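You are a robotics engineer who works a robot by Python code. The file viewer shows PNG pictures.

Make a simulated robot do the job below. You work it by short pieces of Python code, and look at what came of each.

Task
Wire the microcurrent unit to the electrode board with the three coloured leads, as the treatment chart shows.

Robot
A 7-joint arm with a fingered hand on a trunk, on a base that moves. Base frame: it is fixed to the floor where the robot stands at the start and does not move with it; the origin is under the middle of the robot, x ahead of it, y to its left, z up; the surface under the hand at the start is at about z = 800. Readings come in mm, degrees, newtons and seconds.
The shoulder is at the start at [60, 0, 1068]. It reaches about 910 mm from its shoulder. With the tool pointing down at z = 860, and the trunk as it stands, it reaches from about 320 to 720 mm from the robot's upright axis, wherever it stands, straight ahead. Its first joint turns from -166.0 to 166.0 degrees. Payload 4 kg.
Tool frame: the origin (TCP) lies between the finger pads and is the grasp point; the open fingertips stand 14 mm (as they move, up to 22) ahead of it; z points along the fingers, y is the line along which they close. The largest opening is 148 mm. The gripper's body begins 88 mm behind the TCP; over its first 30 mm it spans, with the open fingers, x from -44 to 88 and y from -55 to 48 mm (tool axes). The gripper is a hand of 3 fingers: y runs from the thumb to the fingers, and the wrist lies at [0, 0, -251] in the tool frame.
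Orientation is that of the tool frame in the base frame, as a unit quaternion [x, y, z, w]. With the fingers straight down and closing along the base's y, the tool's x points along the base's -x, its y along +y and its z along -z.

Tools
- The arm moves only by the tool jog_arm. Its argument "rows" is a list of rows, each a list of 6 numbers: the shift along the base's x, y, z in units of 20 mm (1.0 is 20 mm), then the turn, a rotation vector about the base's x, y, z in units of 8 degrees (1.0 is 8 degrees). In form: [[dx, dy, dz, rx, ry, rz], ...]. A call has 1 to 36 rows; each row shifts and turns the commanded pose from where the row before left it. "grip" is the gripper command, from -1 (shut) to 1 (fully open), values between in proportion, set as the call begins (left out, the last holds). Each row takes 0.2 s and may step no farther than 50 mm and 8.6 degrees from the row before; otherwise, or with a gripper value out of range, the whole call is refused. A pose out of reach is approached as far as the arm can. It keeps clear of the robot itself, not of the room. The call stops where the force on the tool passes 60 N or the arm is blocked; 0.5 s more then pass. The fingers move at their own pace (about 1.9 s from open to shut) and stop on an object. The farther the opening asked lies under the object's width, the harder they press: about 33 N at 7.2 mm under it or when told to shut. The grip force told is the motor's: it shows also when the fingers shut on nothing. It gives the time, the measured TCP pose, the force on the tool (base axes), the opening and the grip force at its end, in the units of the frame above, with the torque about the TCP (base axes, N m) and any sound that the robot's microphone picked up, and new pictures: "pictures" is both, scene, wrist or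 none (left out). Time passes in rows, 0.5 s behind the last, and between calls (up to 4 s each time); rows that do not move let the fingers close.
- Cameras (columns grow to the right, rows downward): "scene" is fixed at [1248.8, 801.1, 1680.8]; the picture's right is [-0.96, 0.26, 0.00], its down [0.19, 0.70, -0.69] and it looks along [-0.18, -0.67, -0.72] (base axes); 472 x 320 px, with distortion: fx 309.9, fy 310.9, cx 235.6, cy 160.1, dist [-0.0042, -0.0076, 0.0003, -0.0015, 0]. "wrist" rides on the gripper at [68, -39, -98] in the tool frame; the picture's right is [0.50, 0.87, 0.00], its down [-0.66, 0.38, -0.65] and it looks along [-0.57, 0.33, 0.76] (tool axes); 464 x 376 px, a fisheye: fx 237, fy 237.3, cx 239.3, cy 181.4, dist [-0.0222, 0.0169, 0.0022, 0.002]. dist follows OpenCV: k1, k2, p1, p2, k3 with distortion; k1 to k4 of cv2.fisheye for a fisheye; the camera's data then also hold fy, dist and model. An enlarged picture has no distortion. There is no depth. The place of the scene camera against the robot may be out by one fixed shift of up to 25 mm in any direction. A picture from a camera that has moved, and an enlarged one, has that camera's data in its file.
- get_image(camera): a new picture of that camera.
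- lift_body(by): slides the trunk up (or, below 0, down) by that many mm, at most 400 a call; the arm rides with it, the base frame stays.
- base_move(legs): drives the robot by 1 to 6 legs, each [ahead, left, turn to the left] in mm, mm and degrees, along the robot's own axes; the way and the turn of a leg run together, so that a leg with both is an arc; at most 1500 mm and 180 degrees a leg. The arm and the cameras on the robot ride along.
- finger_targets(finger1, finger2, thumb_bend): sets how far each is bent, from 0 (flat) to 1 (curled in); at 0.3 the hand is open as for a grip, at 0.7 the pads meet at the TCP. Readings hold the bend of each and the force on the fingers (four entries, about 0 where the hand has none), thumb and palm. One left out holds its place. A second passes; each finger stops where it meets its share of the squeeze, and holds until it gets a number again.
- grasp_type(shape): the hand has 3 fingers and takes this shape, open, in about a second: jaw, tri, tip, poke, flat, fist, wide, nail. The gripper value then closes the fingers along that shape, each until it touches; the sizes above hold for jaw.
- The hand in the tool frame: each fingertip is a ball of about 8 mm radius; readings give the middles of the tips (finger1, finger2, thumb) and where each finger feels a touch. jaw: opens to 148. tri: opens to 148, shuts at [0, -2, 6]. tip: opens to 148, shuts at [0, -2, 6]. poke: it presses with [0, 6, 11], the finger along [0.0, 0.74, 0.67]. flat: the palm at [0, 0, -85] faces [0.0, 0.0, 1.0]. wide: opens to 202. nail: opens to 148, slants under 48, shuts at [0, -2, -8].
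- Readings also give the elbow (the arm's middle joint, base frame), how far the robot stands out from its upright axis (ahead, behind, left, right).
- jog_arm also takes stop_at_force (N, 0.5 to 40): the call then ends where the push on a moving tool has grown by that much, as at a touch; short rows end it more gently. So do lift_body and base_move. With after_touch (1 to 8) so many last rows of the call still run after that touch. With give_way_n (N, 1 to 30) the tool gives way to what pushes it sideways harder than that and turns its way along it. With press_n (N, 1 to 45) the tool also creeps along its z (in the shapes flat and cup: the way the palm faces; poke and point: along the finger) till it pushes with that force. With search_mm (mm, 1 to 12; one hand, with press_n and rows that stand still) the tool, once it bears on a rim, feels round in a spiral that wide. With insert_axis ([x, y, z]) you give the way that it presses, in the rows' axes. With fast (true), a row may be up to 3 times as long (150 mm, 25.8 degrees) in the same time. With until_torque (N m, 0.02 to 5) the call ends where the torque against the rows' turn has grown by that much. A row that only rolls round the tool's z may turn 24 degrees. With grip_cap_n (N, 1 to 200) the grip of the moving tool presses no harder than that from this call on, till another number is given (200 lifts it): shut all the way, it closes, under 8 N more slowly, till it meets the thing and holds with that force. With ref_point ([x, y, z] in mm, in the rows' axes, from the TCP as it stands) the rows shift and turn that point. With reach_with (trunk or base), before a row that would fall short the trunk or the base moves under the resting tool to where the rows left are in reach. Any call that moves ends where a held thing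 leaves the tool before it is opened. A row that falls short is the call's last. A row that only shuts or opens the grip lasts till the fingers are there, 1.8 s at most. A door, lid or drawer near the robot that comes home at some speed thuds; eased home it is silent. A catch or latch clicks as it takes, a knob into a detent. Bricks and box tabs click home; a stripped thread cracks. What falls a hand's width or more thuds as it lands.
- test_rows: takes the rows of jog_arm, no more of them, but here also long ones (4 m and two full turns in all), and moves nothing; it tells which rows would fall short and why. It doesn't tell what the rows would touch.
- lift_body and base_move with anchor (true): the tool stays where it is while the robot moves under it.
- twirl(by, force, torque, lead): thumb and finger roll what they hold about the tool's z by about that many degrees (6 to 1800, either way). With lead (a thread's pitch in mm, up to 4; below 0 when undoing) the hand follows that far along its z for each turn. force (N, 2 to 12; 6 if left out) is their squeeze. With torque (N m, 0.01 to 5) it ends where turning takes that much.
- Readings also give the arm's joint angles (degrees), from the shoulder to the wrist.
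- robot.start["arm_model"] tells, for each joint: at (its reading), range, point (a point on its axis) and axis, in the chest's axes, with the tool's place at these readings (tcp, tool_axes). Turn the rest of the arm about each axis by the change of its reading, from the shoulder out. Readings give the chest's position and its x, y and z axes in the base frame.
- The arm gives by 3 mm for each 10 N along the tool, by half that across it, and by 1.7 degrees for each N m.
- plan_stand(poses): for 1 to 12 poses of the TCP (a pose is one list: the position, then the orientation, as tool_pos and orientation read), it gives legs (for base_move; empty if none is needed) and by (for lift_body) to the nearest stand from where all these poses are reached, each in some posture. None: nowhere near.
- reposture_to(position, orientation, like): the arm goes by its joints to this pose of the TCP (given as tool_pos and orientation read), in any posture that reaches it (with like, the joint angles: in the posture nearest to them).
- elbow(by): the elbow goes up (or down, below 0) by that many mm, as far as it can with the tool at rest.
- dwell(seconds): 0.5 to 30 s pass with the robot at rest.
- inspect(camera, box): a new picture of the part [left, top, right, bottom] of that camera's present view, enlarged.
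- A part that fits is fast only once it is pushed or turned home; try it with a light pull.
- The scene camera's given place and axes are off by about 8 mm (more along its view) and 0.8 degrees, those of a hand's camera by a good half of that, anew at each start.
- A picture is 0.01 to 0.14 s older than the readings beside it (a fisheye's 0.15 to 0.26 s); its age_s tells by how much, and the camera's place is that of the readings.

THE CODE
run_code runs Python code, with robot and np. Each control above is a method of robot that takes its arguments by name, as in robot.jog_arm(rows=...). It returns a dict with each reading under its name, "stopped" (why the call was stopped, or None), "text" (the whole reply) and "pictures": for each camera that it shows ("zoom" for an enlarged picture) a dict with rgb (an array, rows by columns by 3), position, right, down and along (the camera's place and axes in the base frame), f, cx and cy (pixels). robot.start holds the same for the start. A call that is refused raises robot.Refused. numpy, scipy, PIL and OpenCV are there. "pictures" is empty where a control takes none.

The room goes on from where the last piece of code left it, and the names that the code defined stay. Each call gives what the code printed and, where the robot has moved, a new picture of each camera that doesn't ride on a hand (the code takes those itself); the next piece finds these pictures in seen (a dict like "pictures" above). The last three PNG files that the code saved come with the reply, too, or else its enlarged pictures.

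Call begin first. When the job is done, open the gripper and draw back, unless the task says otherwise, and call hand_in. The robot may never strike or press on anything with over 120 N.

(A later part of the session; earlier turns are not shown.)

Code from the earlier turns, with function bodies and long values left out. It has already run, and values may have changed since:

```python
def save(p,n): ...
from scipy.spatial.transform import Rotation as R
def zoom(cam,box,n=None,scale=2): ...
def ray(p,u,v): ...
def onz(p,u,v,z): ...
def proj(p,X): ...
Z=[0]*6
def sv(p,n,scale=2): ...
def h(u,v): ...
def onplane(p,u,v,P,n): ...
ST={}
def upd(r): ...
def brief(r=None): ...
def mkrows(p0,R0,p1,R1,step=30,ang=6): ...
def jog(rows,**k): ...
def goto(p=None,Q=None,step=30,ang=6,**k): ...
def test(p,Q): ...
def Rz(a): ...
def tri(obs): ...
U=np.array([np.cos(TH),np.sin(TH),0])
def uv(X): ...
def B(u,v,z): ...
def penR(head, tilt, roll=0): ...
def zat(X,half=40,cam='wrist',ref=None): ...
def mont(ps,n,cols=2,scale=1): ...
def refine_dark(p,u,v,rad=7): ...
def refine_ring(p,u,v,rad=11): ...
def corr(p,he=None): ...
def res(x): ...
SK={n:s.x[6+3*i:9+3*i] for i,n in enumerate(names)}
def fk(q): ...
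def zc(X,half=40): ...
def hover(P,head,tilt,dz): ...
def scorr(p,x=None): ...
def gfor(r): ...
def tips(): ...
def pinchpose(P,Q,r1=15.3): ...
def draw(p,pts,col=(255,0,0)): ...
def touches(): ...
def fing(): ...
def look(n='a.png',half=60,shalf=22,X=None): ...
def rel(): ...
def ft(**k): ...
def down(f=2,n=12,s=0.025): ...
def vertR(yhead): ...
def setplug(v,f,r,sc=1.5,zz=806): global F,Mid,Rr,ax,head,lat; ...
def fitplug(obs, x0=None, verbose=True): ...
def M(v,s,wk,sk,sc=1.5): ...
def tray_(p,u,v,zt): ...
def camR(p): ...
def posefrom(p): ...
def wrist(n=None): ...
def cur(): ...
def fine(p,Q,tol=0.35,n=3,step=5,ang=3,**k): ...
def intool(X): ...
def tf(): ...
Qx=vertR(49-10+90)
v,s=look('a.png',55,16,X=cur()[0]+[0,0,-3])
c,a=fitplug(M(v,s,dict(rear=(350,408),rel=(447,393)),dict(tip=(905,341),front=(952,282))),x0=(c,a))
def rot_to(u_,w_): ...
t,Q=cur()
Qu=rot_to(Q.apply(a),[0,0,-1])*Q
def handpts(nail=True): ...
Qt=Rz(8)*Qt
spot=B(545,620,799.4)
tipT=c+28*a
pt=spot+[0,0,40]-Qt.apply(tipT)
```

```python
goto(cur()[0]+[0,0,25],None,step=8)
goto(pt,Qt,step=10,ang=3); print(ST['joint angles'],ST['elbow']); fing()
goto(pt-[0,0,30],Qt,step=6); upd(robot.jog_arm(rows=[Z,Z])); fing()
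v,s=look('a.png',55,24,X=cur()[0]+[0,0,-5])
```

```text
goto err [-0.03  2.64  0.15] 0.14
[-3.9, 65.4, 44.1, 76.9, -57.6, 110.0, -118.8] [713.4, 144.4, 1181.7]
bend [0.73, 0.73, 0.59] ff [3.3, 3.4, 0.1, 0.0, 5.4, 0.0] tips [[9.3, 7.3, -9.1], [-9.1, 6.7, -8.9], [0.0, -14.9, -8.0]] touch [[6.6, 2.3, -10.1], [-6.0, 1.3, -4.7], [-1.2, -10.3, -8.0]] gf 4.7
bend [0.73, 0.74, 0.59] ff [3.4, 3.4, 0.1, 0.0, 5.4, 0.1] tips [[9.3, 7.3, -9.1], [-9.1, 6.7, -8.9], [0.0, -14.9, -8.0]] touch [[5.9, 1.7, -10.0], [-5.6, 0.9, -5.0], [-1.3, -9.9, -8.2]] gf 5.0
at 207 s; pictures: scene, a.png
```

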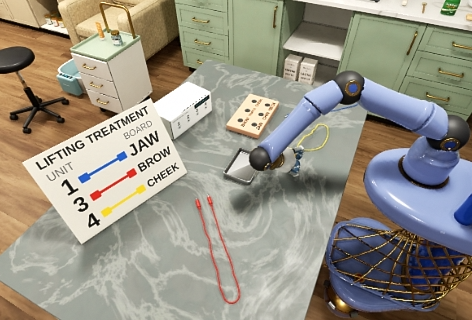

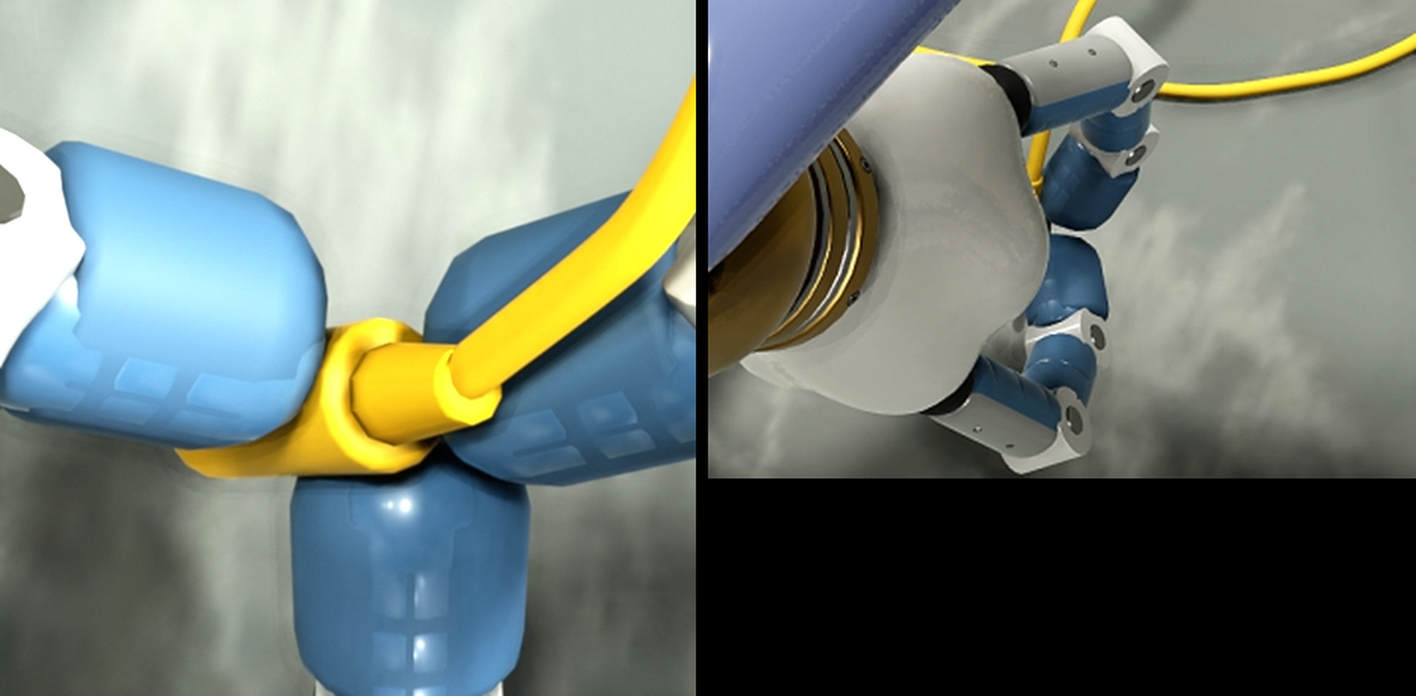

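```python
t,Q=cur(); aw=Q.apply(a); print(aw,t+Q.apply(tipT))
r=jog([[0,0,-0.05,0,0,0]]*16,stop_at_force=1.5); t,Q=cur(); print(t+Q.apply(tipT),tf())
for i in range(3):
    r=jog([list(np.r_[aw/20,0,0,0])]*3+[Z,Z],stop_at_force=12); t,Q=cur(); print(t+Q.apply(tipT),ST.get('mean force'),ST['contact_force']); fing()
    if r['stopped']: break
v,s=look('a.png',55,24,X=cur()[0]+[0,0,-5])
```

```text
[ 0.11  0.06 -0.99] [817.02 115.04 809.27]
STOPPED: stopped in row 16: the force on the tool changed by as much as was asked; the commanded pose now lies on the row's line, as far along as the tool got
[817.69 115.07 795.44] [ 1.12 -0.26 -0.04]
[817.56 114.09 792.99] [-0.22, -0.73, 5.8] [0.7, -0.6, 5.7]
bend [0.73, 0.74, 0.59] ff [3.9, 4.3, 0.0, 0.0, 6.4, 0.1] tips [[9.3, 7.3, -9.1], [-7.4, 6.6, -9.9], [-0.5, -14.5, -9.1]] touch [[4.5, 3.2, -8.9], [-6.4, 2.1, -6.3], [-2.0, -9.2, -7.4]] gf 5.1
[818.6  114.27 792.1 ] [0.15, -2.41, 11.27] [-0.6, -1.7, 11.4]
bend [0.73, 0.74, 0.59] ff [5.7, 4.7, 0.0, 0.0, 8.0, 0.1] tips [[9.9, 8.2, -8.9], [-6.9, 6.7, -8.8], [-0.5, -14.5, -9.1]] touch [[6.4, 3.6, -9.0], [-5.1, 1.9, -6.9], [-3.3, -9.6, -6.2]] gf 4.7
[819.34 115.12 788.02] [1.14, -0.96, 7.66] [0.4, -1.7, 6.9]
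bend [0.73, 0.74, 0.59] ff [2.6, 5.5, 0.0, 0.0, 7.9, 0.0] tips [[9.3, 8.1, -9.2], [-7.9, 8.0, -9.3], [-0.3, -14.0, -9.7]] touch [[6.8, 2.1, -11.8], [-6.0, 1.9, -6.7], [-1.7, -9.0, -8.2]] gf 4.8
at 214 s; pictures: scene, a.png
```

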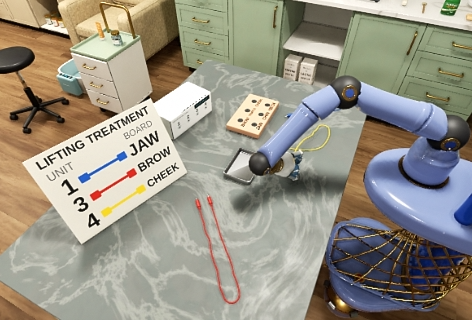

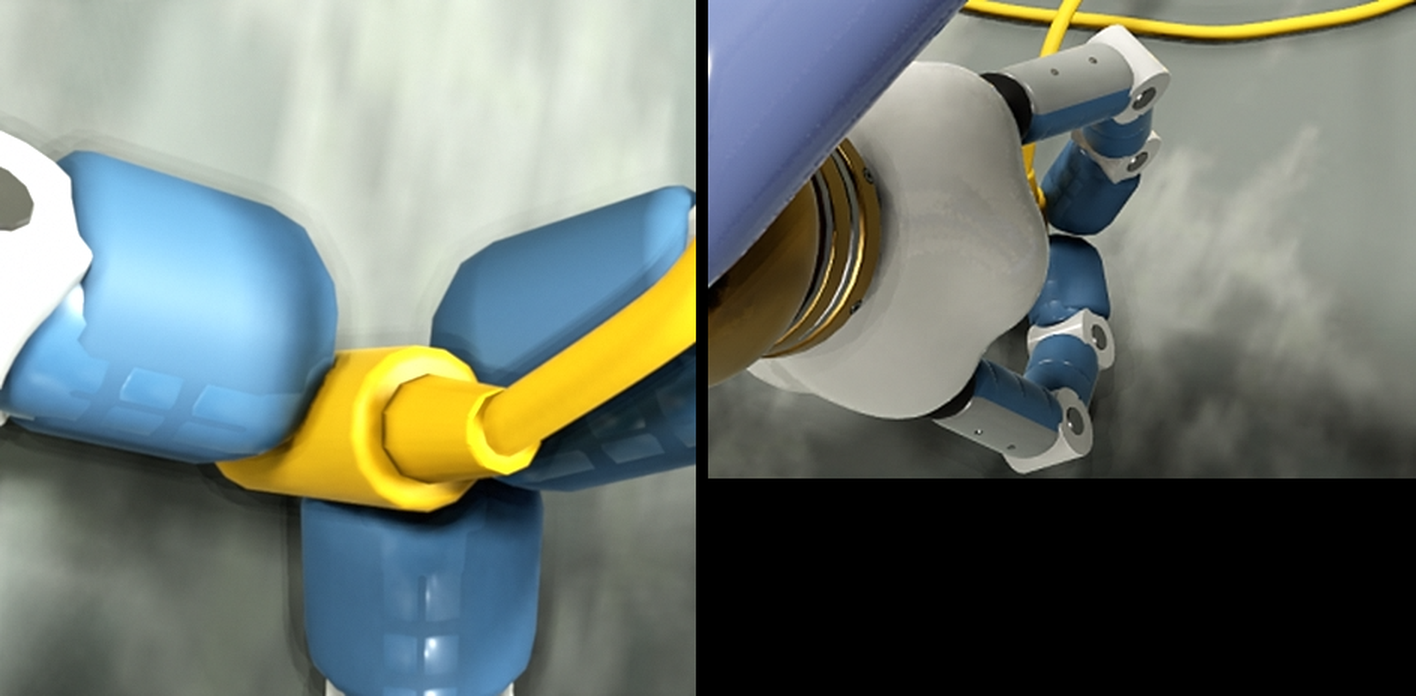

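```python
GP=np.array([-0.5,-1.5,-8.])
def turn_about(GP,rv_deg,shift=(0,0,0),n=8,tail=2,**k):
    t,Q=cur(); rows=[]; P=t+Q.apply(GP); prev=t
    for i in range(1,n+1):
        Qi=R.from_rotvec(np.radians(np.array(rv_deg))*i/n)*Q; ti=P+np.array(shift)*i/n-Qi.apply(GP)
        rows.append(list(map(float,np.r_[(ti-prev)/20,np.array(rv_deg)/n/8]))); prev=ti
    return jog(rows+[Z]*tail,**k)
t,Q=cur(); rv=np.degrees(rot_to(Q.apply([0,0,1]),[0,0,-1]).as_rotvec()); print(rv,np.linalg.norm(rv))
ims=[]
for i in range(2):
    turn_about(GP,rv/3,(0,0,0.5 if i==0 else -0.5)); t,Q=cur(); print(t+Q.apply(GP),ST.get('mean force')); fing()
    ims.append(zc(t+Q.apply([0,0,3]),55)); ims.append(zat(t+[10,-16,5],18,'scene'))
mont(ims,'a.png')
```

```text
[ 24.33 -47.41   0.  ] 53.28601368430935
[818.78 115.55 828.46] [-0.49, -0.44, 1.95]
bend [0.74, 0.73, 0.59] ff [1.3, 6.1, 0.0, 0.0, 6.5, 0.0] tips [[6.6, 5.9, -10.1], [-7.9, 7.7, -9.1], [-0.3, -14.0, -9.7]] touch [[3.7, 2.0, -13.6], [-6.0, 2.7, -5.7], [-2.4, -8.9, -7.7]] gf 5.0
[817.49 112.99 827.79] [-0.02, 0.02, 0.02]
bend [0.74, 0.73, 0.59] ff [0.7, 5.9, 0.0, 0.0, 6.2, 0.1] tips [[7.4, 7.3, -9.6], [-10.0, 7.5, -9.2], [0.6, -14.7, -9.0]] touch [[4.5, 2.4, -12.0], [-6.4, 1.0, -6.2], [-2.4, -9.3, -6.6]] gf 4.6
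at 219 s; pictures: scene, a.png
```

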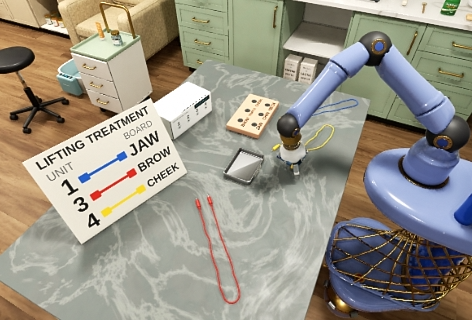

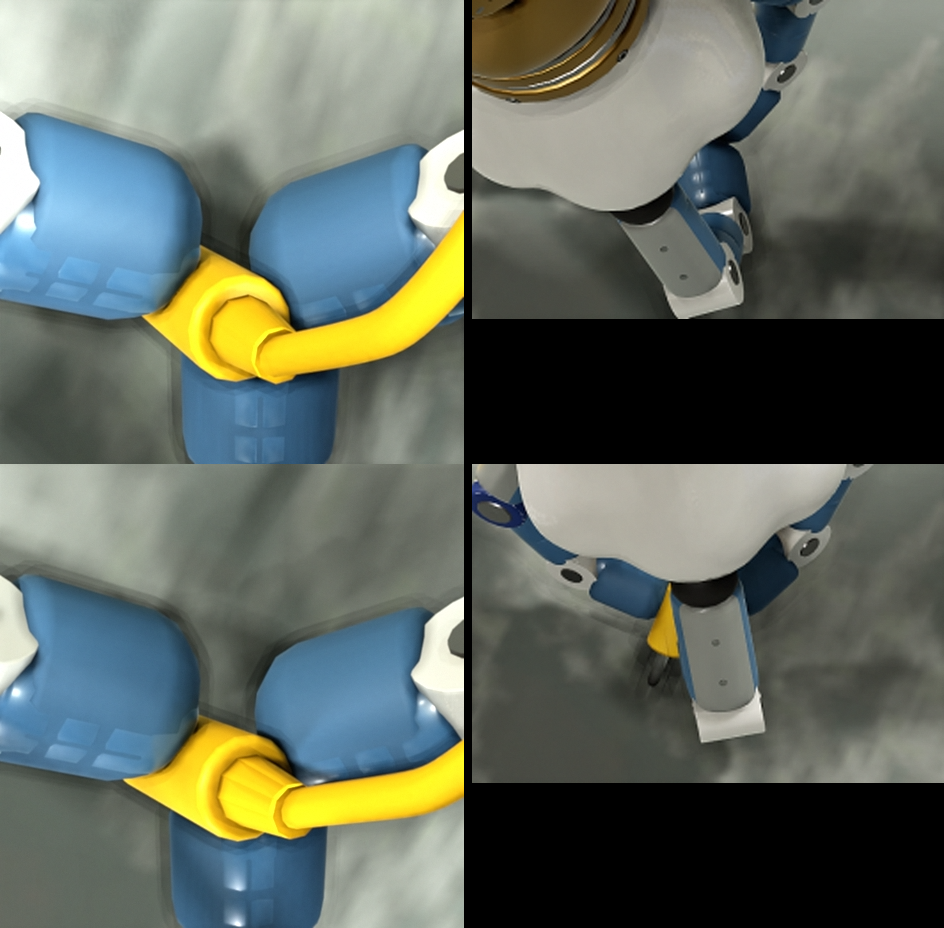

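```python
Qx=vertR(49-30+90)
goto(cur()[0]+[0,0,15],None,step=5)
goto(B(600,520,850),Qx,step=8,ang=4); upd(robot.jog_arm(rows=[Z,Z])); brief(); fing(); print(ST['joint angles'])
v,s=look('a.png',55,16,X=cur()[0]+[0,0,-3])
```

```text
t 224.2 pos [794.2, 1.3, 852.3] F [-0.4, -0.1, 1.0] M [0.0, -0.02, 0.03] w 9.5 gf 5.2 stop None
bend [0.74, 0.73, 0.6] ff [0.8, 5.1, 0.1, 0.0, 5.4, 0.0] tips [[8.7, 7.1, -8.0], [-10.0, 7.5, -9.2], [0.0, -14.2, -7.6]] touch [[3.6, 1.8, -12.0], [-7.0, 0.7, -6.5], [-2.1, -8.9, -8.5]] gf 5.2
[36.1, 47.1, 49.6, 101.7, -44.8, 53.2, -116.3]
at 224 s; pictures: scene, a.png
```

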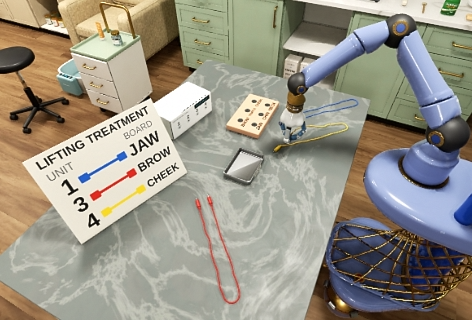

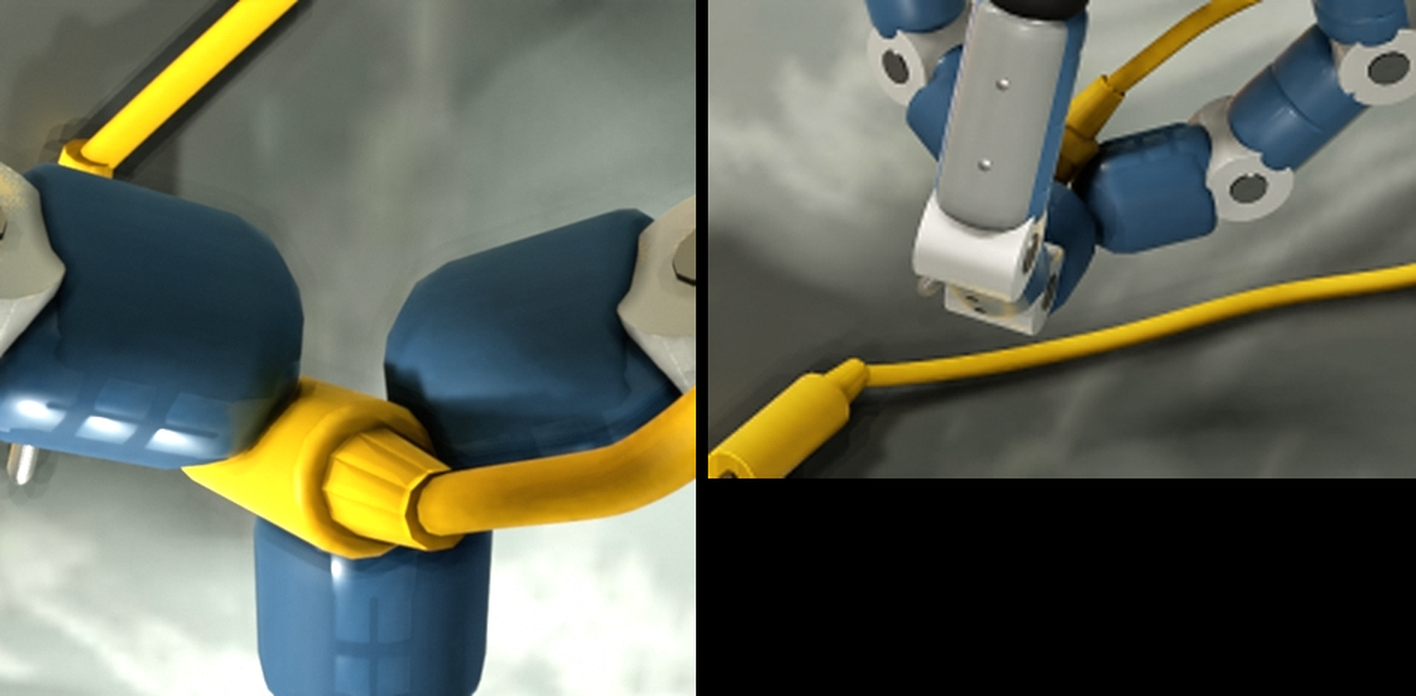

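```python
c,a=fitplug(M(v,s,dict(rear=(364,477),rel=(440,503)),dict(tip=(921,292),rel=(1113,84))),x0=(c,a))
print('tip',c+28*a,'rear',c-14*a, 'az',np.degrees(np.arctan2(a[1],a[0])))
for tc in ST['touch']:
    d=np.array(tc)-c; print('s',d@a,'radial',d-(d@a)*a,np.linalg.norm(d-(d@a)*a))
```

```text
centre [-5.21 -2.54 -4.99] axis [-0.65 -0.2   0.73] angle to z 42.8 res [-0.2  0.1 -0.4  0.   0.2 -0.   1.2  0.4 -0. ]
tip [-23.36  -8.18  15.57] rear [  3.87   0.28 -15.26] az -162.7292640253795
s -11.733216948218647 radial [1.2  1.97 1.6 ] 2.807200919204342
s -0.6004145041321904 radial [-2.18  3.12 -1.07] 3.9546299125484357
s -3.31054957402363 radial [ 0.96 -7.03 -1.08] 7.176570216640571
at 224 s; pictures: none, as the robot has not moved
```

```python
def headfor(a,want):   # vertical tool with the nose's level part pointing along heading want
    Q=vertR(90); w=Q.apply(a); return Rz(want-np.degrees(np.arctan2(w[1],w[0])))*Q
Qw=headfor(a,-40.7); tipT=c+28*a
pw=B(722,490,822)-Qw.apply(tipT); print(uv(pw))
goto(np.r_[pw[:2]-15*U[:2],pw[2]+15],Qw,step=10,ang=5); goto(pw,Qw,step=4); print(uv(cur()[0]),ST['joint angles'])
r=jog([list(np.r_[U*0.8/20,0,0,0])]*6+[Z,Z]); print(uv(cur()[0]),tf()); fing()
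ims=[]
L=30
for g0,g1 in [(47,62),(62,76)]:
    d=U*L*(np.cos(np.radians(g0))-np.cos(np.radians(g1)))+np.array([0,0,L*(np.sin(np.radians(g1))-np.sin(np.radians(g0)))*0.8])
    r=jog([list(np.r_[d/20/8,0,0,0])]*8+[Z,Z],stop_at_force=6); print(uv(cur()[0]),tf()); fing()
    t,Q=cur(); ims.append(zc(t+Q.apply([0,0,3]),55)); ims.append(zat(t+[10,-16,5],18,'scene'))
mont(ims,'a.png')
```

```text
[697.26 490.88 837.57]
[698.81 490.36 838.68] [24.8, 57.5, 38.1, 73.7, -36.5, 61.1, -89.1]
[703.18 490.52 837.24] [ 0.31 -0.27  0.14]
bend [0.74, 0.73, 0.6] ff [0.9, 4.6, 0.0, 0.0, 5.1, 0.0] tips [[7.9, 7.0, -8.8], [-8.6, 7.2, -9.3], [0.0, -14.2, -7.6]] touch [[4.0, 1.5, -13.2], [-7.2, 0.8, -7.6], [-1.4, -8.5, -8.7]] gf 4.7
[708.49 490.4  842.49] [1.21 0.89 0.3 ]
bend [0.74, 0.73, 0.6] ff [1.2, 5.0, 0.0, 0.1, 5.5, 0.0] tips [[6.8, 4.6, -10.5], [-9.1, 8.3, -9.4], [0.0, -14.2, -7.6]] touch [[3.1, 1.5, -12.7], [-7.5, 2.5, -6.3], [-2.1, -8.4, -8.5]] gf 4.8
[716.23 491.03 845.46] [ 0.8   0.95 -0.01]
bend [0.75, 0.73, 0.6] ff [0.1, 5.8, 0.0, 0.0, 5.4, 0.0] tips [[7.6, 4.0, -10.4], [-9.1, 8.3, -9.4], [0.0, -14.2, -7.6]] touch [None, [-6.7, 1.7, -3.7], [-2.7, -9.3, -4.8]] gf 5.1
at 237 s; pictures: scene, a.png
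```

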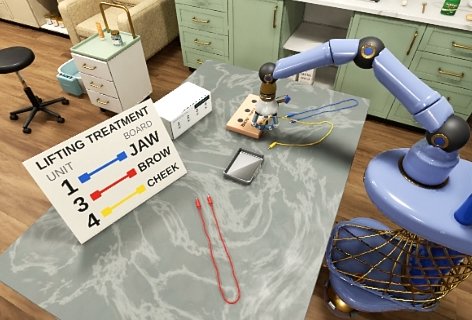

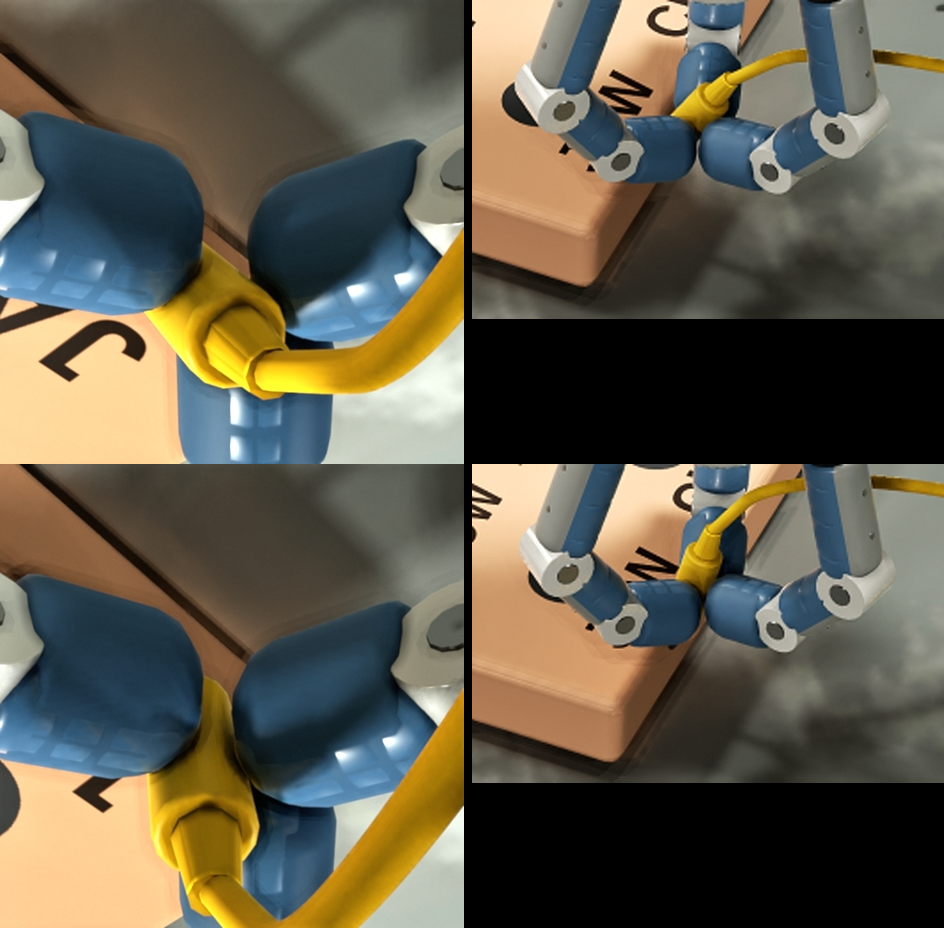

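```python
d=U*4.5+[0,0,0.5]
r=jog([list(np.r_[d/20/5,0,0,0])]*5+[Z,Z],stop_at_force=6); print(uv(cur()[0]),tf()); fing()
jog([list(np.r_[-U*1.5/20+[0,0,0.05],0,0,0])]*3+[[0,0,0.2,0,0,0]]*4+[Z,Z]); fing()
goto(None,vertR(-15+90),ang=4); upd(robot.jog_arm(rows=[Z,Z]))
v,s=look('a.png',60,16,X=cur()[0]+[0,0,-3])
```

```text
[721.32 490.64 845.57] [1.02 0.38 0.57]
bend [0.74, 0.73, 0.6] ff [0.0, 3.7, 0.0, 0.0, 3.7, 0.0] tips [[8.2, 4.8, -9.3], [-9.5, 6.4, -9.0], [-0.7, -13.8, -8.0]] touch [None, [-7.1, 2.3, -6.0], [-2.7, -9.2, -7.4]] gf 2.3
bend [0.74, 0.73, 0.6] ff [0.0, 2.9, 0.0, 0.1, 3.0, 0.1] tips [[8.2, 4.8, -9.3], [-9.5, 6.4, -9.0], [-0.7, -13.8, -8.0]] touch [None, [-8.1, 1.4, -4.9], [-2.3, -8.1, -7.4]] gf 3.5
at 242 s; pictures: scene, a.png
```

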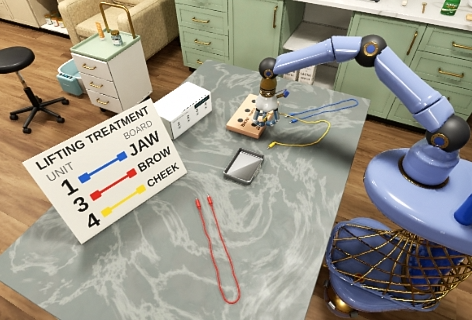

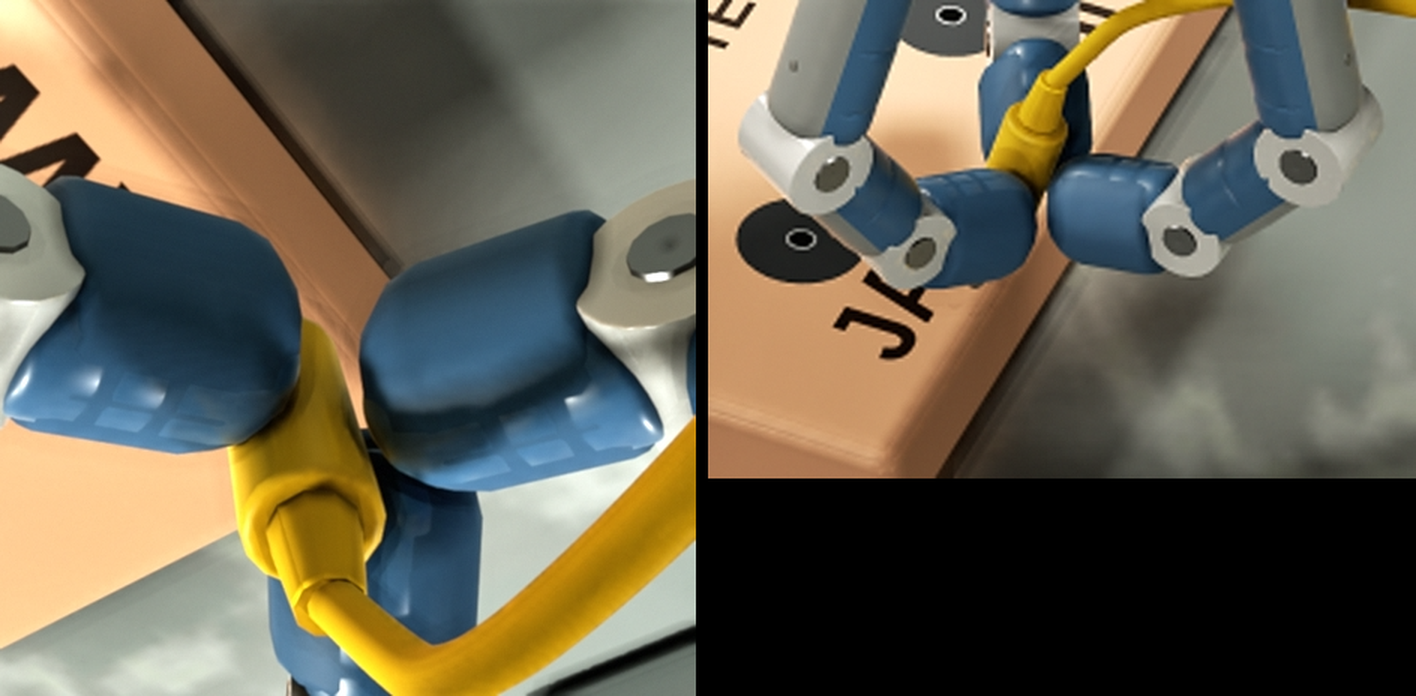

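```python
c,a=fitplug(M(v,s,dict(rear=(313,530),rel=(330,600)),dict(rear=(1033,127),rel=(1052,82))),x0=(c,a))
print('tip',c+28*a,'rear',c-14*a, 'az',np.degrees(np.arctan2(a[1],a[0])),'at z=-8',c+a*(-8-c[2])/a[2])
L=[]
for i in range(4):
    upd(robot.dwell(seconds=0.5)); L.append([ST['touch'][1],ST['touch'][2]]); print(ST['finger forces'],ST['touch'])
print(np.mean(L,0))
```

```text
centre [-6.9  -0.8  -3.82] axis [-0.28 -0.02  0.96] angle to z 16.0 res [-0.2  0.2 -0.2  0.1  0.5  0.3  0.4  0.5  0. ]
tip [-14.61  -1.37  23.1 ] rear [ -3.05  -0.51 -17.27] az -175.7185531671859 at z=-8 [-5.71 -0.71 -8.  ]
[0.0, 3.1, 0.1, 0.1, 3.1, 0.0] [None, [-7.6, 0.6, -3.8], [-2.4, -8.6, -8.2]]
[0.1, 3.1, 0.0, 0.0, 3.0, 0.0] [None, [-7.4, 0.7, -5.0], [-2.1, -9.4, -7.5]]
[0.0, 3.1, 0.0, 0.0, 3.1, 0.0] [None, [-8.5, 0.8, -5.0], [-2.2, -8.8, -8.1]]
[0.0, 2.8, 0.0, 0.1, 2.7, 0.0] [None, [-7.7, 2.1, -7.1], [-3.5, -8.4, -6.5]]
[[-7.8   1.05 -5.22]
 [-2.55 -8.8  -7.57]]
at 244 s; pictures: scene
```

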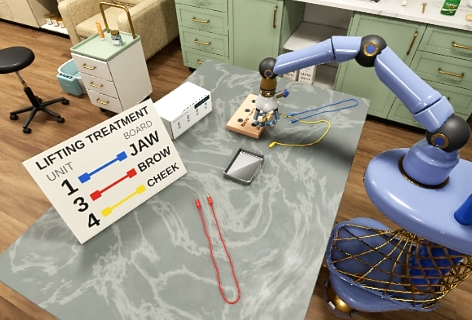

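```python
goto(cur()[0]+[0,0,20],None,step=5)
r=upd(robot.base_move(legs=[[8,-150,0]])); brief(); fing(); print(uv(np.r_[ST['robot x, y, heading'][:2],0]),ST['robot x, y, heading'])
def upright(a,H,extra=0):
    Q=headfor(a,H); return rot_to(Q.apply(a),[0,0,-1])*Q
a0=np.array([-0.27,-0.06,0.96]); a0/=np.linalg.norm(a0)
Qi=upright(a0,-195); tipT=np.array([-14,-4,23.])
pi_=SK['cheek']+[0,0,25]-Qi.apply(tipT); print(uv(pi_),uv(pi_+Qi.apply([0,0,-251])))
print(robot.plan_stand(poses=[list(map(float,np.r_[pi_,Qi.as_quat()]))])['text'])
print(ST['joint angles'])
```

```text
t 247.1 pos [773.4, -212.4, 885.3] F [-0.2, 0.1, 0.5] M [0.0, 0.03, -0.01] w 9.9 gf 2.9 stop None
bend [0.74, 0.73, 0.6] ff [0.1, 2.4, 0.1, 0.1, 2.5, 0.0] tips [[8.2, 4.8, -9.3], [-9.0, 8.7, -8.9], [0.5, -13.8, -8.4]] touch [None, [-7.4, 1.8, -8.0], [-1.9, -8.5, -8.1]] gf 2.9
[ 75.12 373.79   0.  ] [300.7, 234.4, -40.5]
[840.81 330.33 880.89] [ 778.2   300.19 1122.08]
legs: [[600.0, -600.0, 0.0]]
by: 0.0
[24.7, 57.9, 42.5, 66.1, -37.7, 69.4, -98.9]
at 247 s; pictures: scene
```

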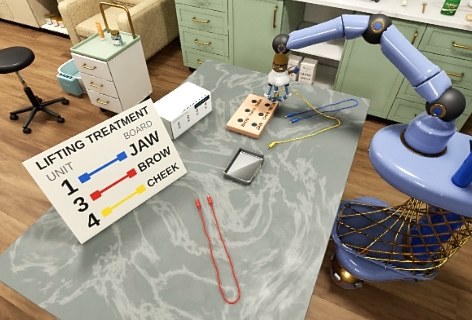

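```python
def rows_path(wps,step=45,ang=8):
    p0,R0=cur(); rows=[]
    for p,Q in wps:
        rows+=mkrows(p0,R0,p,Q,step,ang); p0,R0=np.array(p,float),Q
    return rows
t,Q=cur()
Qm=upright(a0,-115)
for H in (-195,-215):
    Qi=upright(a0,H); pi_=SK['cheek']+[0,0,15]-Qi.apply(tipT)
    rows=rows_path([(t,Qm),(t,Qi),(pi_,Qi),(pi_-[0,0,25],Qi)],60,16); print(H,len(rows),uv(pi_+Qi.apply([0,0,-251]))); print(robot.test_rows(rows=rows)['text'])
```

```text
-195 15 [ 778.2   300.19 1112.08]
every row is in reach
fingertips at the last pose, as now bent (base frame): [[856.0, -303.0, 860.0], [840.0, -306.0, 854.0], [850.0, -284.0, 854.0]]
-215 16 [ 772.09  320.8  1112.08]
every row is in reach
fingertips at the last pose, as now bent (base frame): [[853.0, -307.0, 860.0], [837.0, -304.0, 854.0], [854.0, -287.0, 854.0]]
at 247 s; pictures: scene
```

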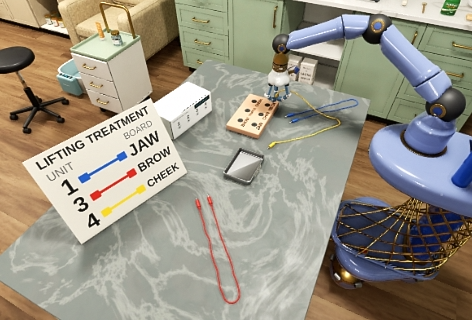

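```python
Qi=upright(a0,-195); pi_=SK['cheek']+[0,0,12]-Qi.apply(tipT)
r=jog(rows_path([(B(745,335,872),Qm),(B(790,332,872),Qi),(pi_,Qi)],12,7)+[Z]); brief(); fing(); print(ST['joint angles'])
v,s=look('a.png',65,16,X=SK['cheek']+[0,0,22])
```

```text
t 253.4 pos [851.8, -298.3, 869.8] F [0.0, 0.2, -0.2] M [0.0, 0.01, 0.02] w 10.0 gf 5.1 stop None
bend [0.75, 0.73, 0.6] ff [0.6, 4.8, 0.0, 0.0, 5.0, 0.0] tips [[7.1, 4.0, -10.6], [-9.0, 8.7, -8.9], [-0.1, -15.4, -8.0]] touch [[1.1, -0.1, -12.3], [-6.5, 1.9, -5.3], [-3.0, -9.4, -6.6]] gf 5.1
[10.9, 67.6, 12.3, 38.4, -2.9, 61.0, 45.3]
at 253 s; pictures: scene, a.png
```

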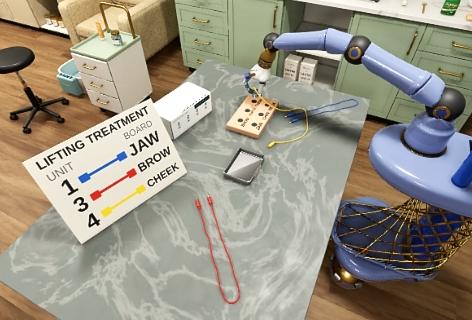

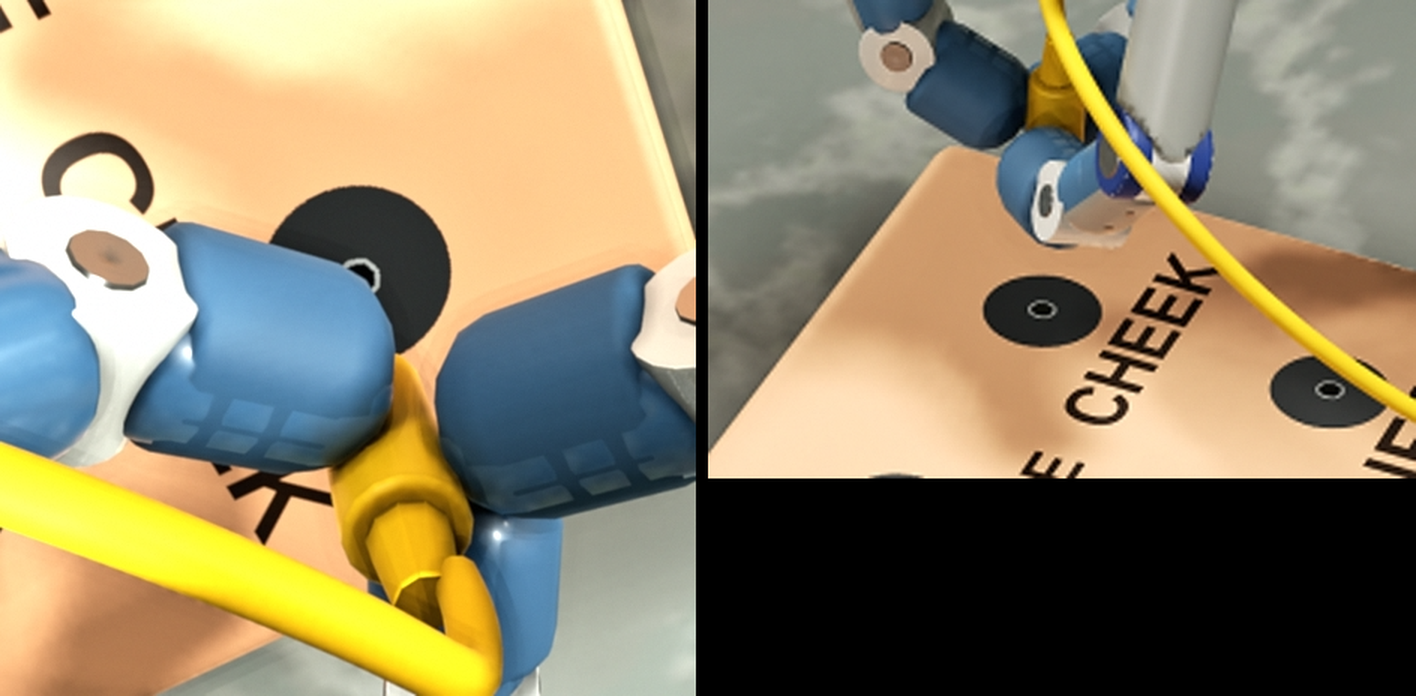

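```python
c,a=fitplug(M(v,s,dict(rear=(407,530),rel=(425,600)),dict(rear=(1055,85))),x0=(c,a)); print(c+28*a, cur()[1].apply(a))
turn_about(tipT,[0,0,-42],n=7,tail=1); fing(); print(ST['joint angles'])
v,s=look('a.png',65,14,X=SK['cheek']+[0,0,22])
```

```text
centre [-6.98 -0.53 -0.77] axis [-0.19 -0.1   0.98] angle to z 12.7 res [-0.   0.  -0.  -0.  -0.1  0.   0. ]
[-12.44  -3.33  26.55] [ 0.08  0.04 -1.  ]
bend [0.75, 0.73, 0.6] ff [0.7, 4.8, 0.0, 0.0, 5.0, 0.0] tips [[7.1, 4.0, -10.6], [-9.0, 8.7, -8.9], [-0.1, -15.4, -8.0]] touch [[1.1, 0.1, -11.9], [-6.8, 2.4, -5.3], [-3.0, -8.9, -6.9]] gf 4.9
[2.0, 63.9, -2.8, 45.0, -1.4, 55.4, 91.4]
at 258 s; pictures: scene, a.png
```

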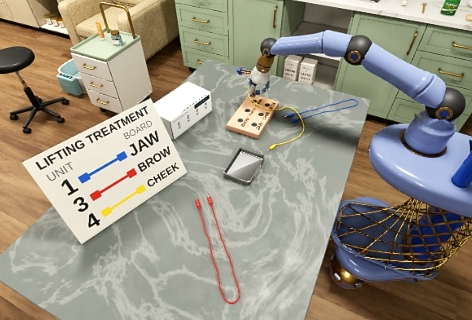

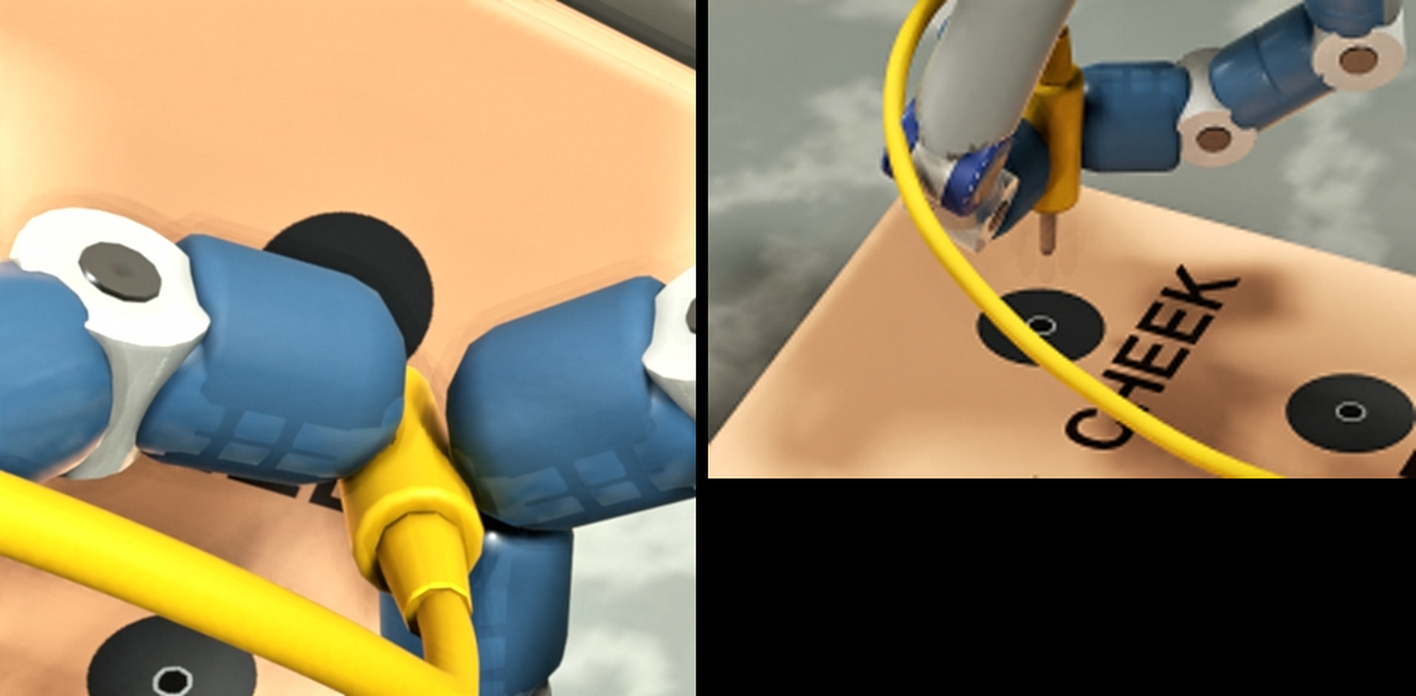

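```python
def anchor(p,X,q):
    # shift the camera sideways so that X shows at pixel q
    o,d=ray(p,*q); e=(X-o)-((X-o)@d)*d; p=dict(p); p['position']=np.array(p['position'])+e; return p,e
s,e=anchor(s,SK['cheek'],((1041-708)/1.5,325/1.5)); print(e)
print('neck in wrist',proj(v,SK['neck'])*1.5,'cheek',proj(v,SK['cheek'])*1.5)
c,a=fitplug(M(v,s,dict(rear=(417,542),rel=(438,612)),dict(rear=(1055,82),front=(1049,200),tip=(1047,253))),x0=(c,a))
t,Q=cur(); tipT=c+28*a; tw=t+Q.apply(tipT); print(tipT,Q.apply(a),tw-SK['cheek'])
```

```text
[ 0.76 -0.32  0.07]
neck in wrist [165.87 667.92] cheek [328.88 295.21]
centre [-4.95 -1.69 -3.43] axis [-0.22 -0.08  0.97] angle to z 13.8 res [ 0.  -0.1 -0.2 -0.2  0.7 -0.7  0.1 -0.2 -0.2  0.3  0. ]
[-11.24  -3.98  23.75] [ 0.05 -0.02 -1.  ] [-1.08 -2.61 13.83]
at 258 s; pictures: none, as the robot has not moved
```

```python
def shift(d,n=None,tail=2,**k):
    d=np.array(d,float); n=n or int(max(1,np.ceil(np.linalg.norm(d)/2)))
    return jog([list(np.r_[d/20/n,0,0,0])]*n+[Z]*tail,**k)
shift([1.1,2.6,-10.5],stop_at_force=2); t,Q=cur(); print(t+Q.apply(tipT)-SK['cheek'],ST.get('mean force'))
def szoom(X,half=8,n=None):
    z=scorr(zat(np.array(X)+[10,-16,10]+OFFS,half,'scene')); 
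    if n: sv(z,n,2)
    return z
OFFS=np.zeros(3)
z=szoom(SK['cheek']+[0,0,8],8,'a.png'); print(proj(z,SK['cheek'])*2,proj(z,t+Q.apply(tipT))*2)
```

```text
[ 2.14 -1.72  3.37] [0.08, 0.48, -0.19]
[438.52 338.02] [421.72 314.73]
at 266 s; pictures: scene, a.png
```

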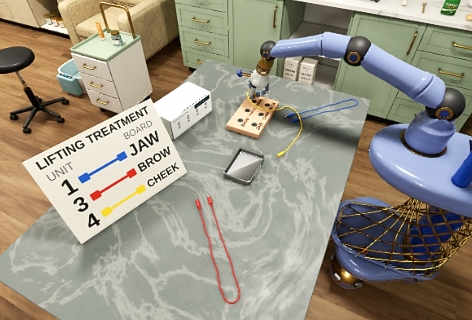

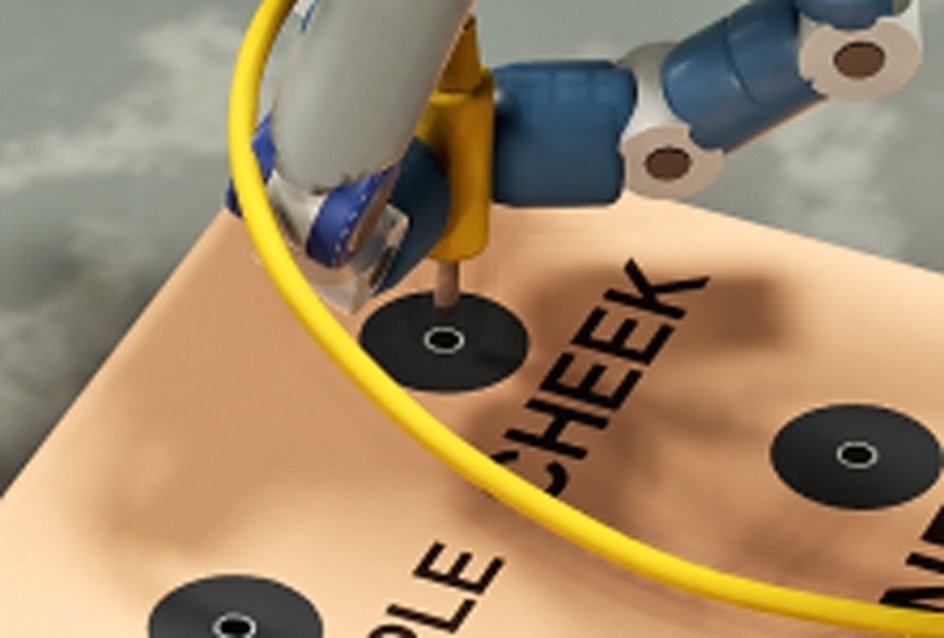

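```python
r=jog([[0,0,-0.025,0,0,0]]*16,stop_at_force=1.5); t,Q=cur(); print(t+Q.apply(tipT)-SK['cheek'],ST['tool_pos'],t,ST['contact_force'])
upd(robot.dwell(seconds=0.5)); print(ST['mean force']); fing()
z=szoom(SK['cheek']+[0,0,8],8,'a.png'); print(z['f'],proj(z,SK['cheek'])*2,proj(z,t+Q.apply(tipT))*2)
```

```text
STOPPED: stopped in row 15: the force on the tool changed by as much as was asked; the commanded pose now lies on the row's line, as far along as the tool got
[ 2.4  -0.2  -2.33] [849.2, -299.7, 853.4] [ 849.62 -299.97  853.55] [-0.6, -0.8, -0.4]
[-0.16, -0.39, 0.19]
bend [0.75, 0.73, 0.6] ff [0.5, 5.2, 0.0, 0.0, 5.0, 0.1] tips [[6.8, 4.2, -11.0], [-9.0, 8.7, -8.9], [0.2, -14.1, -8.0]] touch [[0.5, 0.0, -11.0], [-7.0, 2.4, -4.8], [-2.5, -9.0, -6.7]] gf 4.7
4854.6 [438.52 338.02] [421.99 353.18]
at 275 s; pictures: scene, a.png
```

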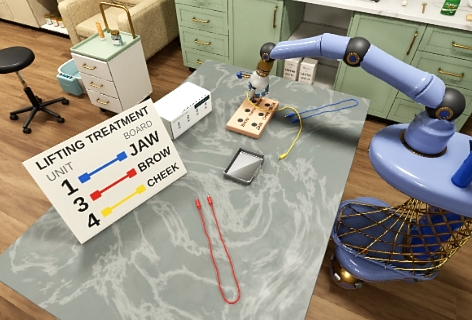

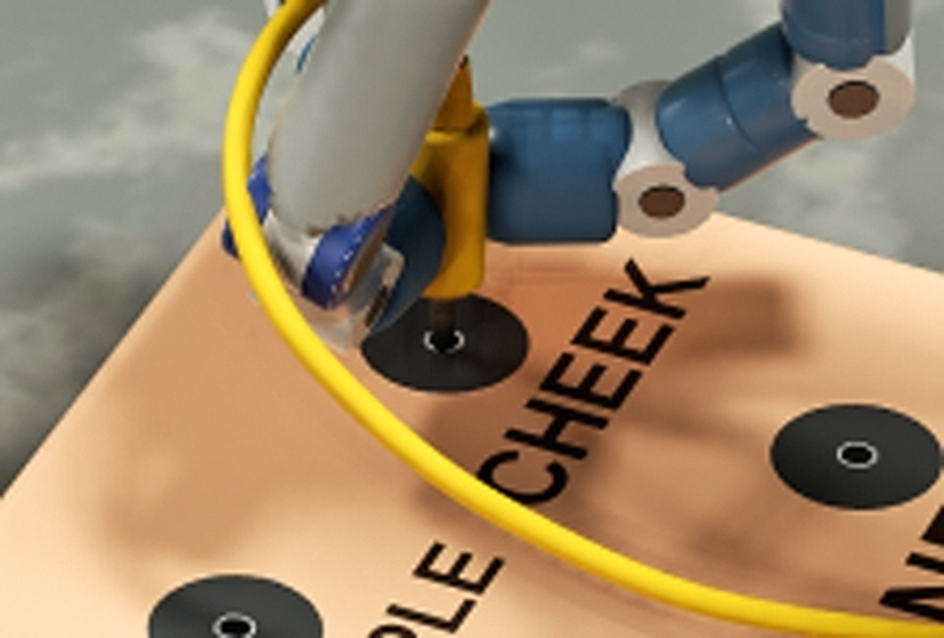

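```python
for i in range(3):
    r=jog([[0,0,-0.05,0,0,0]]*3+[Z,Z],stop_at_force=4); t,Q=cur(); print(t+Q.apply(tipT)-SK['cheek'],ST.get('mean force'),ST['contact_force']); fing()
    if r['stopped']: break
print(r['text'])
z=szoom(SK['cheek']+[0,0,8],8,'a.png')
```

```text
[ 1.26  0.99 -6.5 ] [-0.13, -0.64, 0.82] [0.2, -0.6, 0.1]
bend [0.75, 0.73, 0.6] ff [0.7, 5.5, 0.0, 0.0, 5.0, 0.0] tips [[6.8, 4.2, -11.0], [-9.0, 8.7, -8.9], [0.2, -14.1, -8.0]] touch [[0.8, 1.2, -12.5], [-6.2, 2.2, -4.8], [-2.3, -9.1, -6.9]] gf 4.7
[ 1.78  1.45 -6.7 ] [-0.09, -0.08, 3.19] [-0.8, -0.7, 2.4]
bend [0.75, 0.73, 0.6] ff [0.9, 5.8, 0.0, 0.1, 5.5, 0.1] tips [[6.8, 4.2, -11.0], [-9.0, 8.7, -8.9], [0.2, -14.1, -8.0]] touch [[0.7, 0.8, -12.3], [-6.0, 1.9, -4.6], [-1.7, -9.0, -7.4]] gf 5.3
[  2.07  -0.49 -10.28] [0.11, -0.44, 3.58] [1.0, -0.6, 4.5]
bend [0.75, 0.73, 0.6] ff [1.0, 6.2, 0.0, 0.0, 5.9, 0.1] tips [[6.8, 4.2, -11.0], [-7.8, 8.3, -8.1], [0.2, -14.1, -8.0]] touch [[0.8, 1.7, -12.3], [-6.0, 1.9, -4.4], [-1.8, -8.1, -6.5]] gf 4.7
time: 278.2
tool_pos: [848.6, -300.5, 846.8]
orientation: [0.917, -0.373, 0.116, 0.081]
contact_force: [1.0, -0.6, 4.5]
mean force: [0.11, -0.44, 3.58]
moment: [0.03, 0.0, 0.01]
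grip_width: 10.6
grip_force: 4.7
shape: nail
bend: [0.75, 0.73, 0.6]
finger forces: [1.0, 6.2, 0.0, 0.0, 5.9, 0.1]
fingertips: [[6.8, 4.2, -11.0], [-7.8, 8.3, -8.1], [0.2, -14.1, -8.0]]
touch: [[0.8, 1.7, -12.3], [-6.0, 1.9, -4.4], [-1.8, -8.1, -6.5]]
joint angles: [1.7, 65.5, -3.0, 46.2, -1.3, 52.5, 91.7]
elbow: [585.8, -22.9, 1172.3]
joints allow a turn about the tool's z of: [90.0, -280.0]
trunk travel left (down, up): [-501.0, 89.0]
robot x, y, heading: [300.9, 234.5, -40.5]
stands out: [823.0, 342.0, 329.0, 305.0]
chest position: [304.1, 235.0, 1065.4]
chest axes: [[0.7585, -0.6517, 0.0001], [0.6517, 0.7585, 0.0], [-0.0001, 0.0001, 1.0]]
at 278 s; pictures: scene, a.png
```

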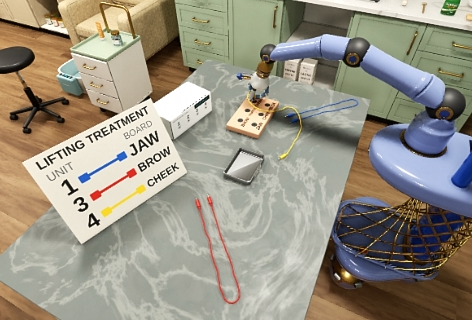

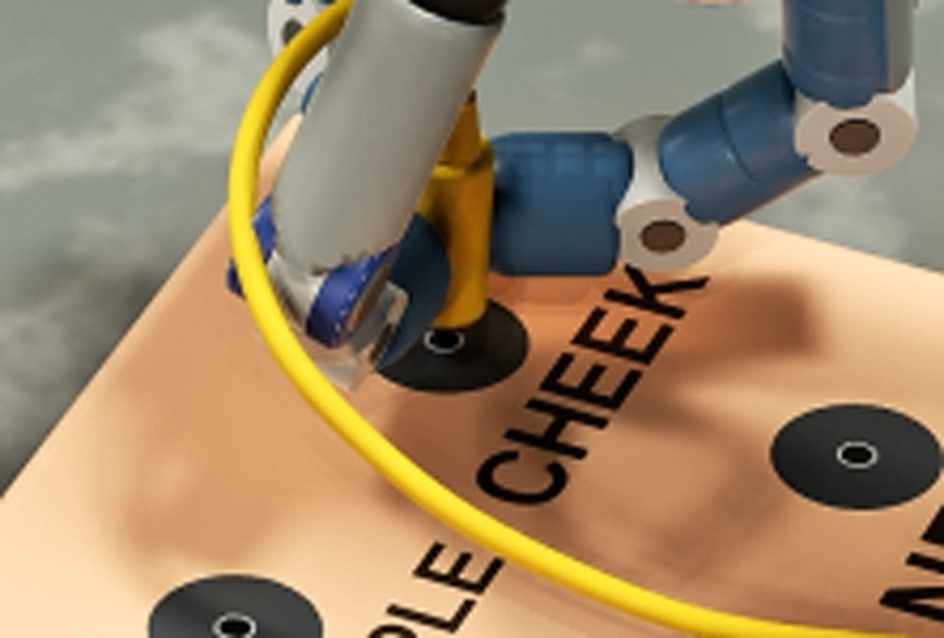

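```python
r=jog([[0,0,-0.04,0,0,0]]*2+[Z,Z],stop_at_force=5); print(ST.get('mean force'))
r=jog([[0,0,0.04,0,0,0]]+[Z,Z]); print(ST.get('mean force'))
r=jog([Z]*4,grip=gfor(23)); fing(); print(ST.get('mean force'))
z1=szoom(SK['cheek']+[0,0,15],14)
mont([z1],'a.png',cols=1,scale=2)
```

```text
[-0.55, -0.63, 4.2]
[-0.65, -0.59, 4.73]
bend [0.67, 0.67, 0.55] ff [0.1, 0.1, 0.0, 0.0, 0.1, 0.0] tips [[20.2, 11.7, -9.8], [-19.8, 11.3, -7.6], [0.3, -23.6, -8.3]] touch None gf 0.2
[-0.03, -0.34, 0.39]
at 282 s; pictures: scene, a.png
```

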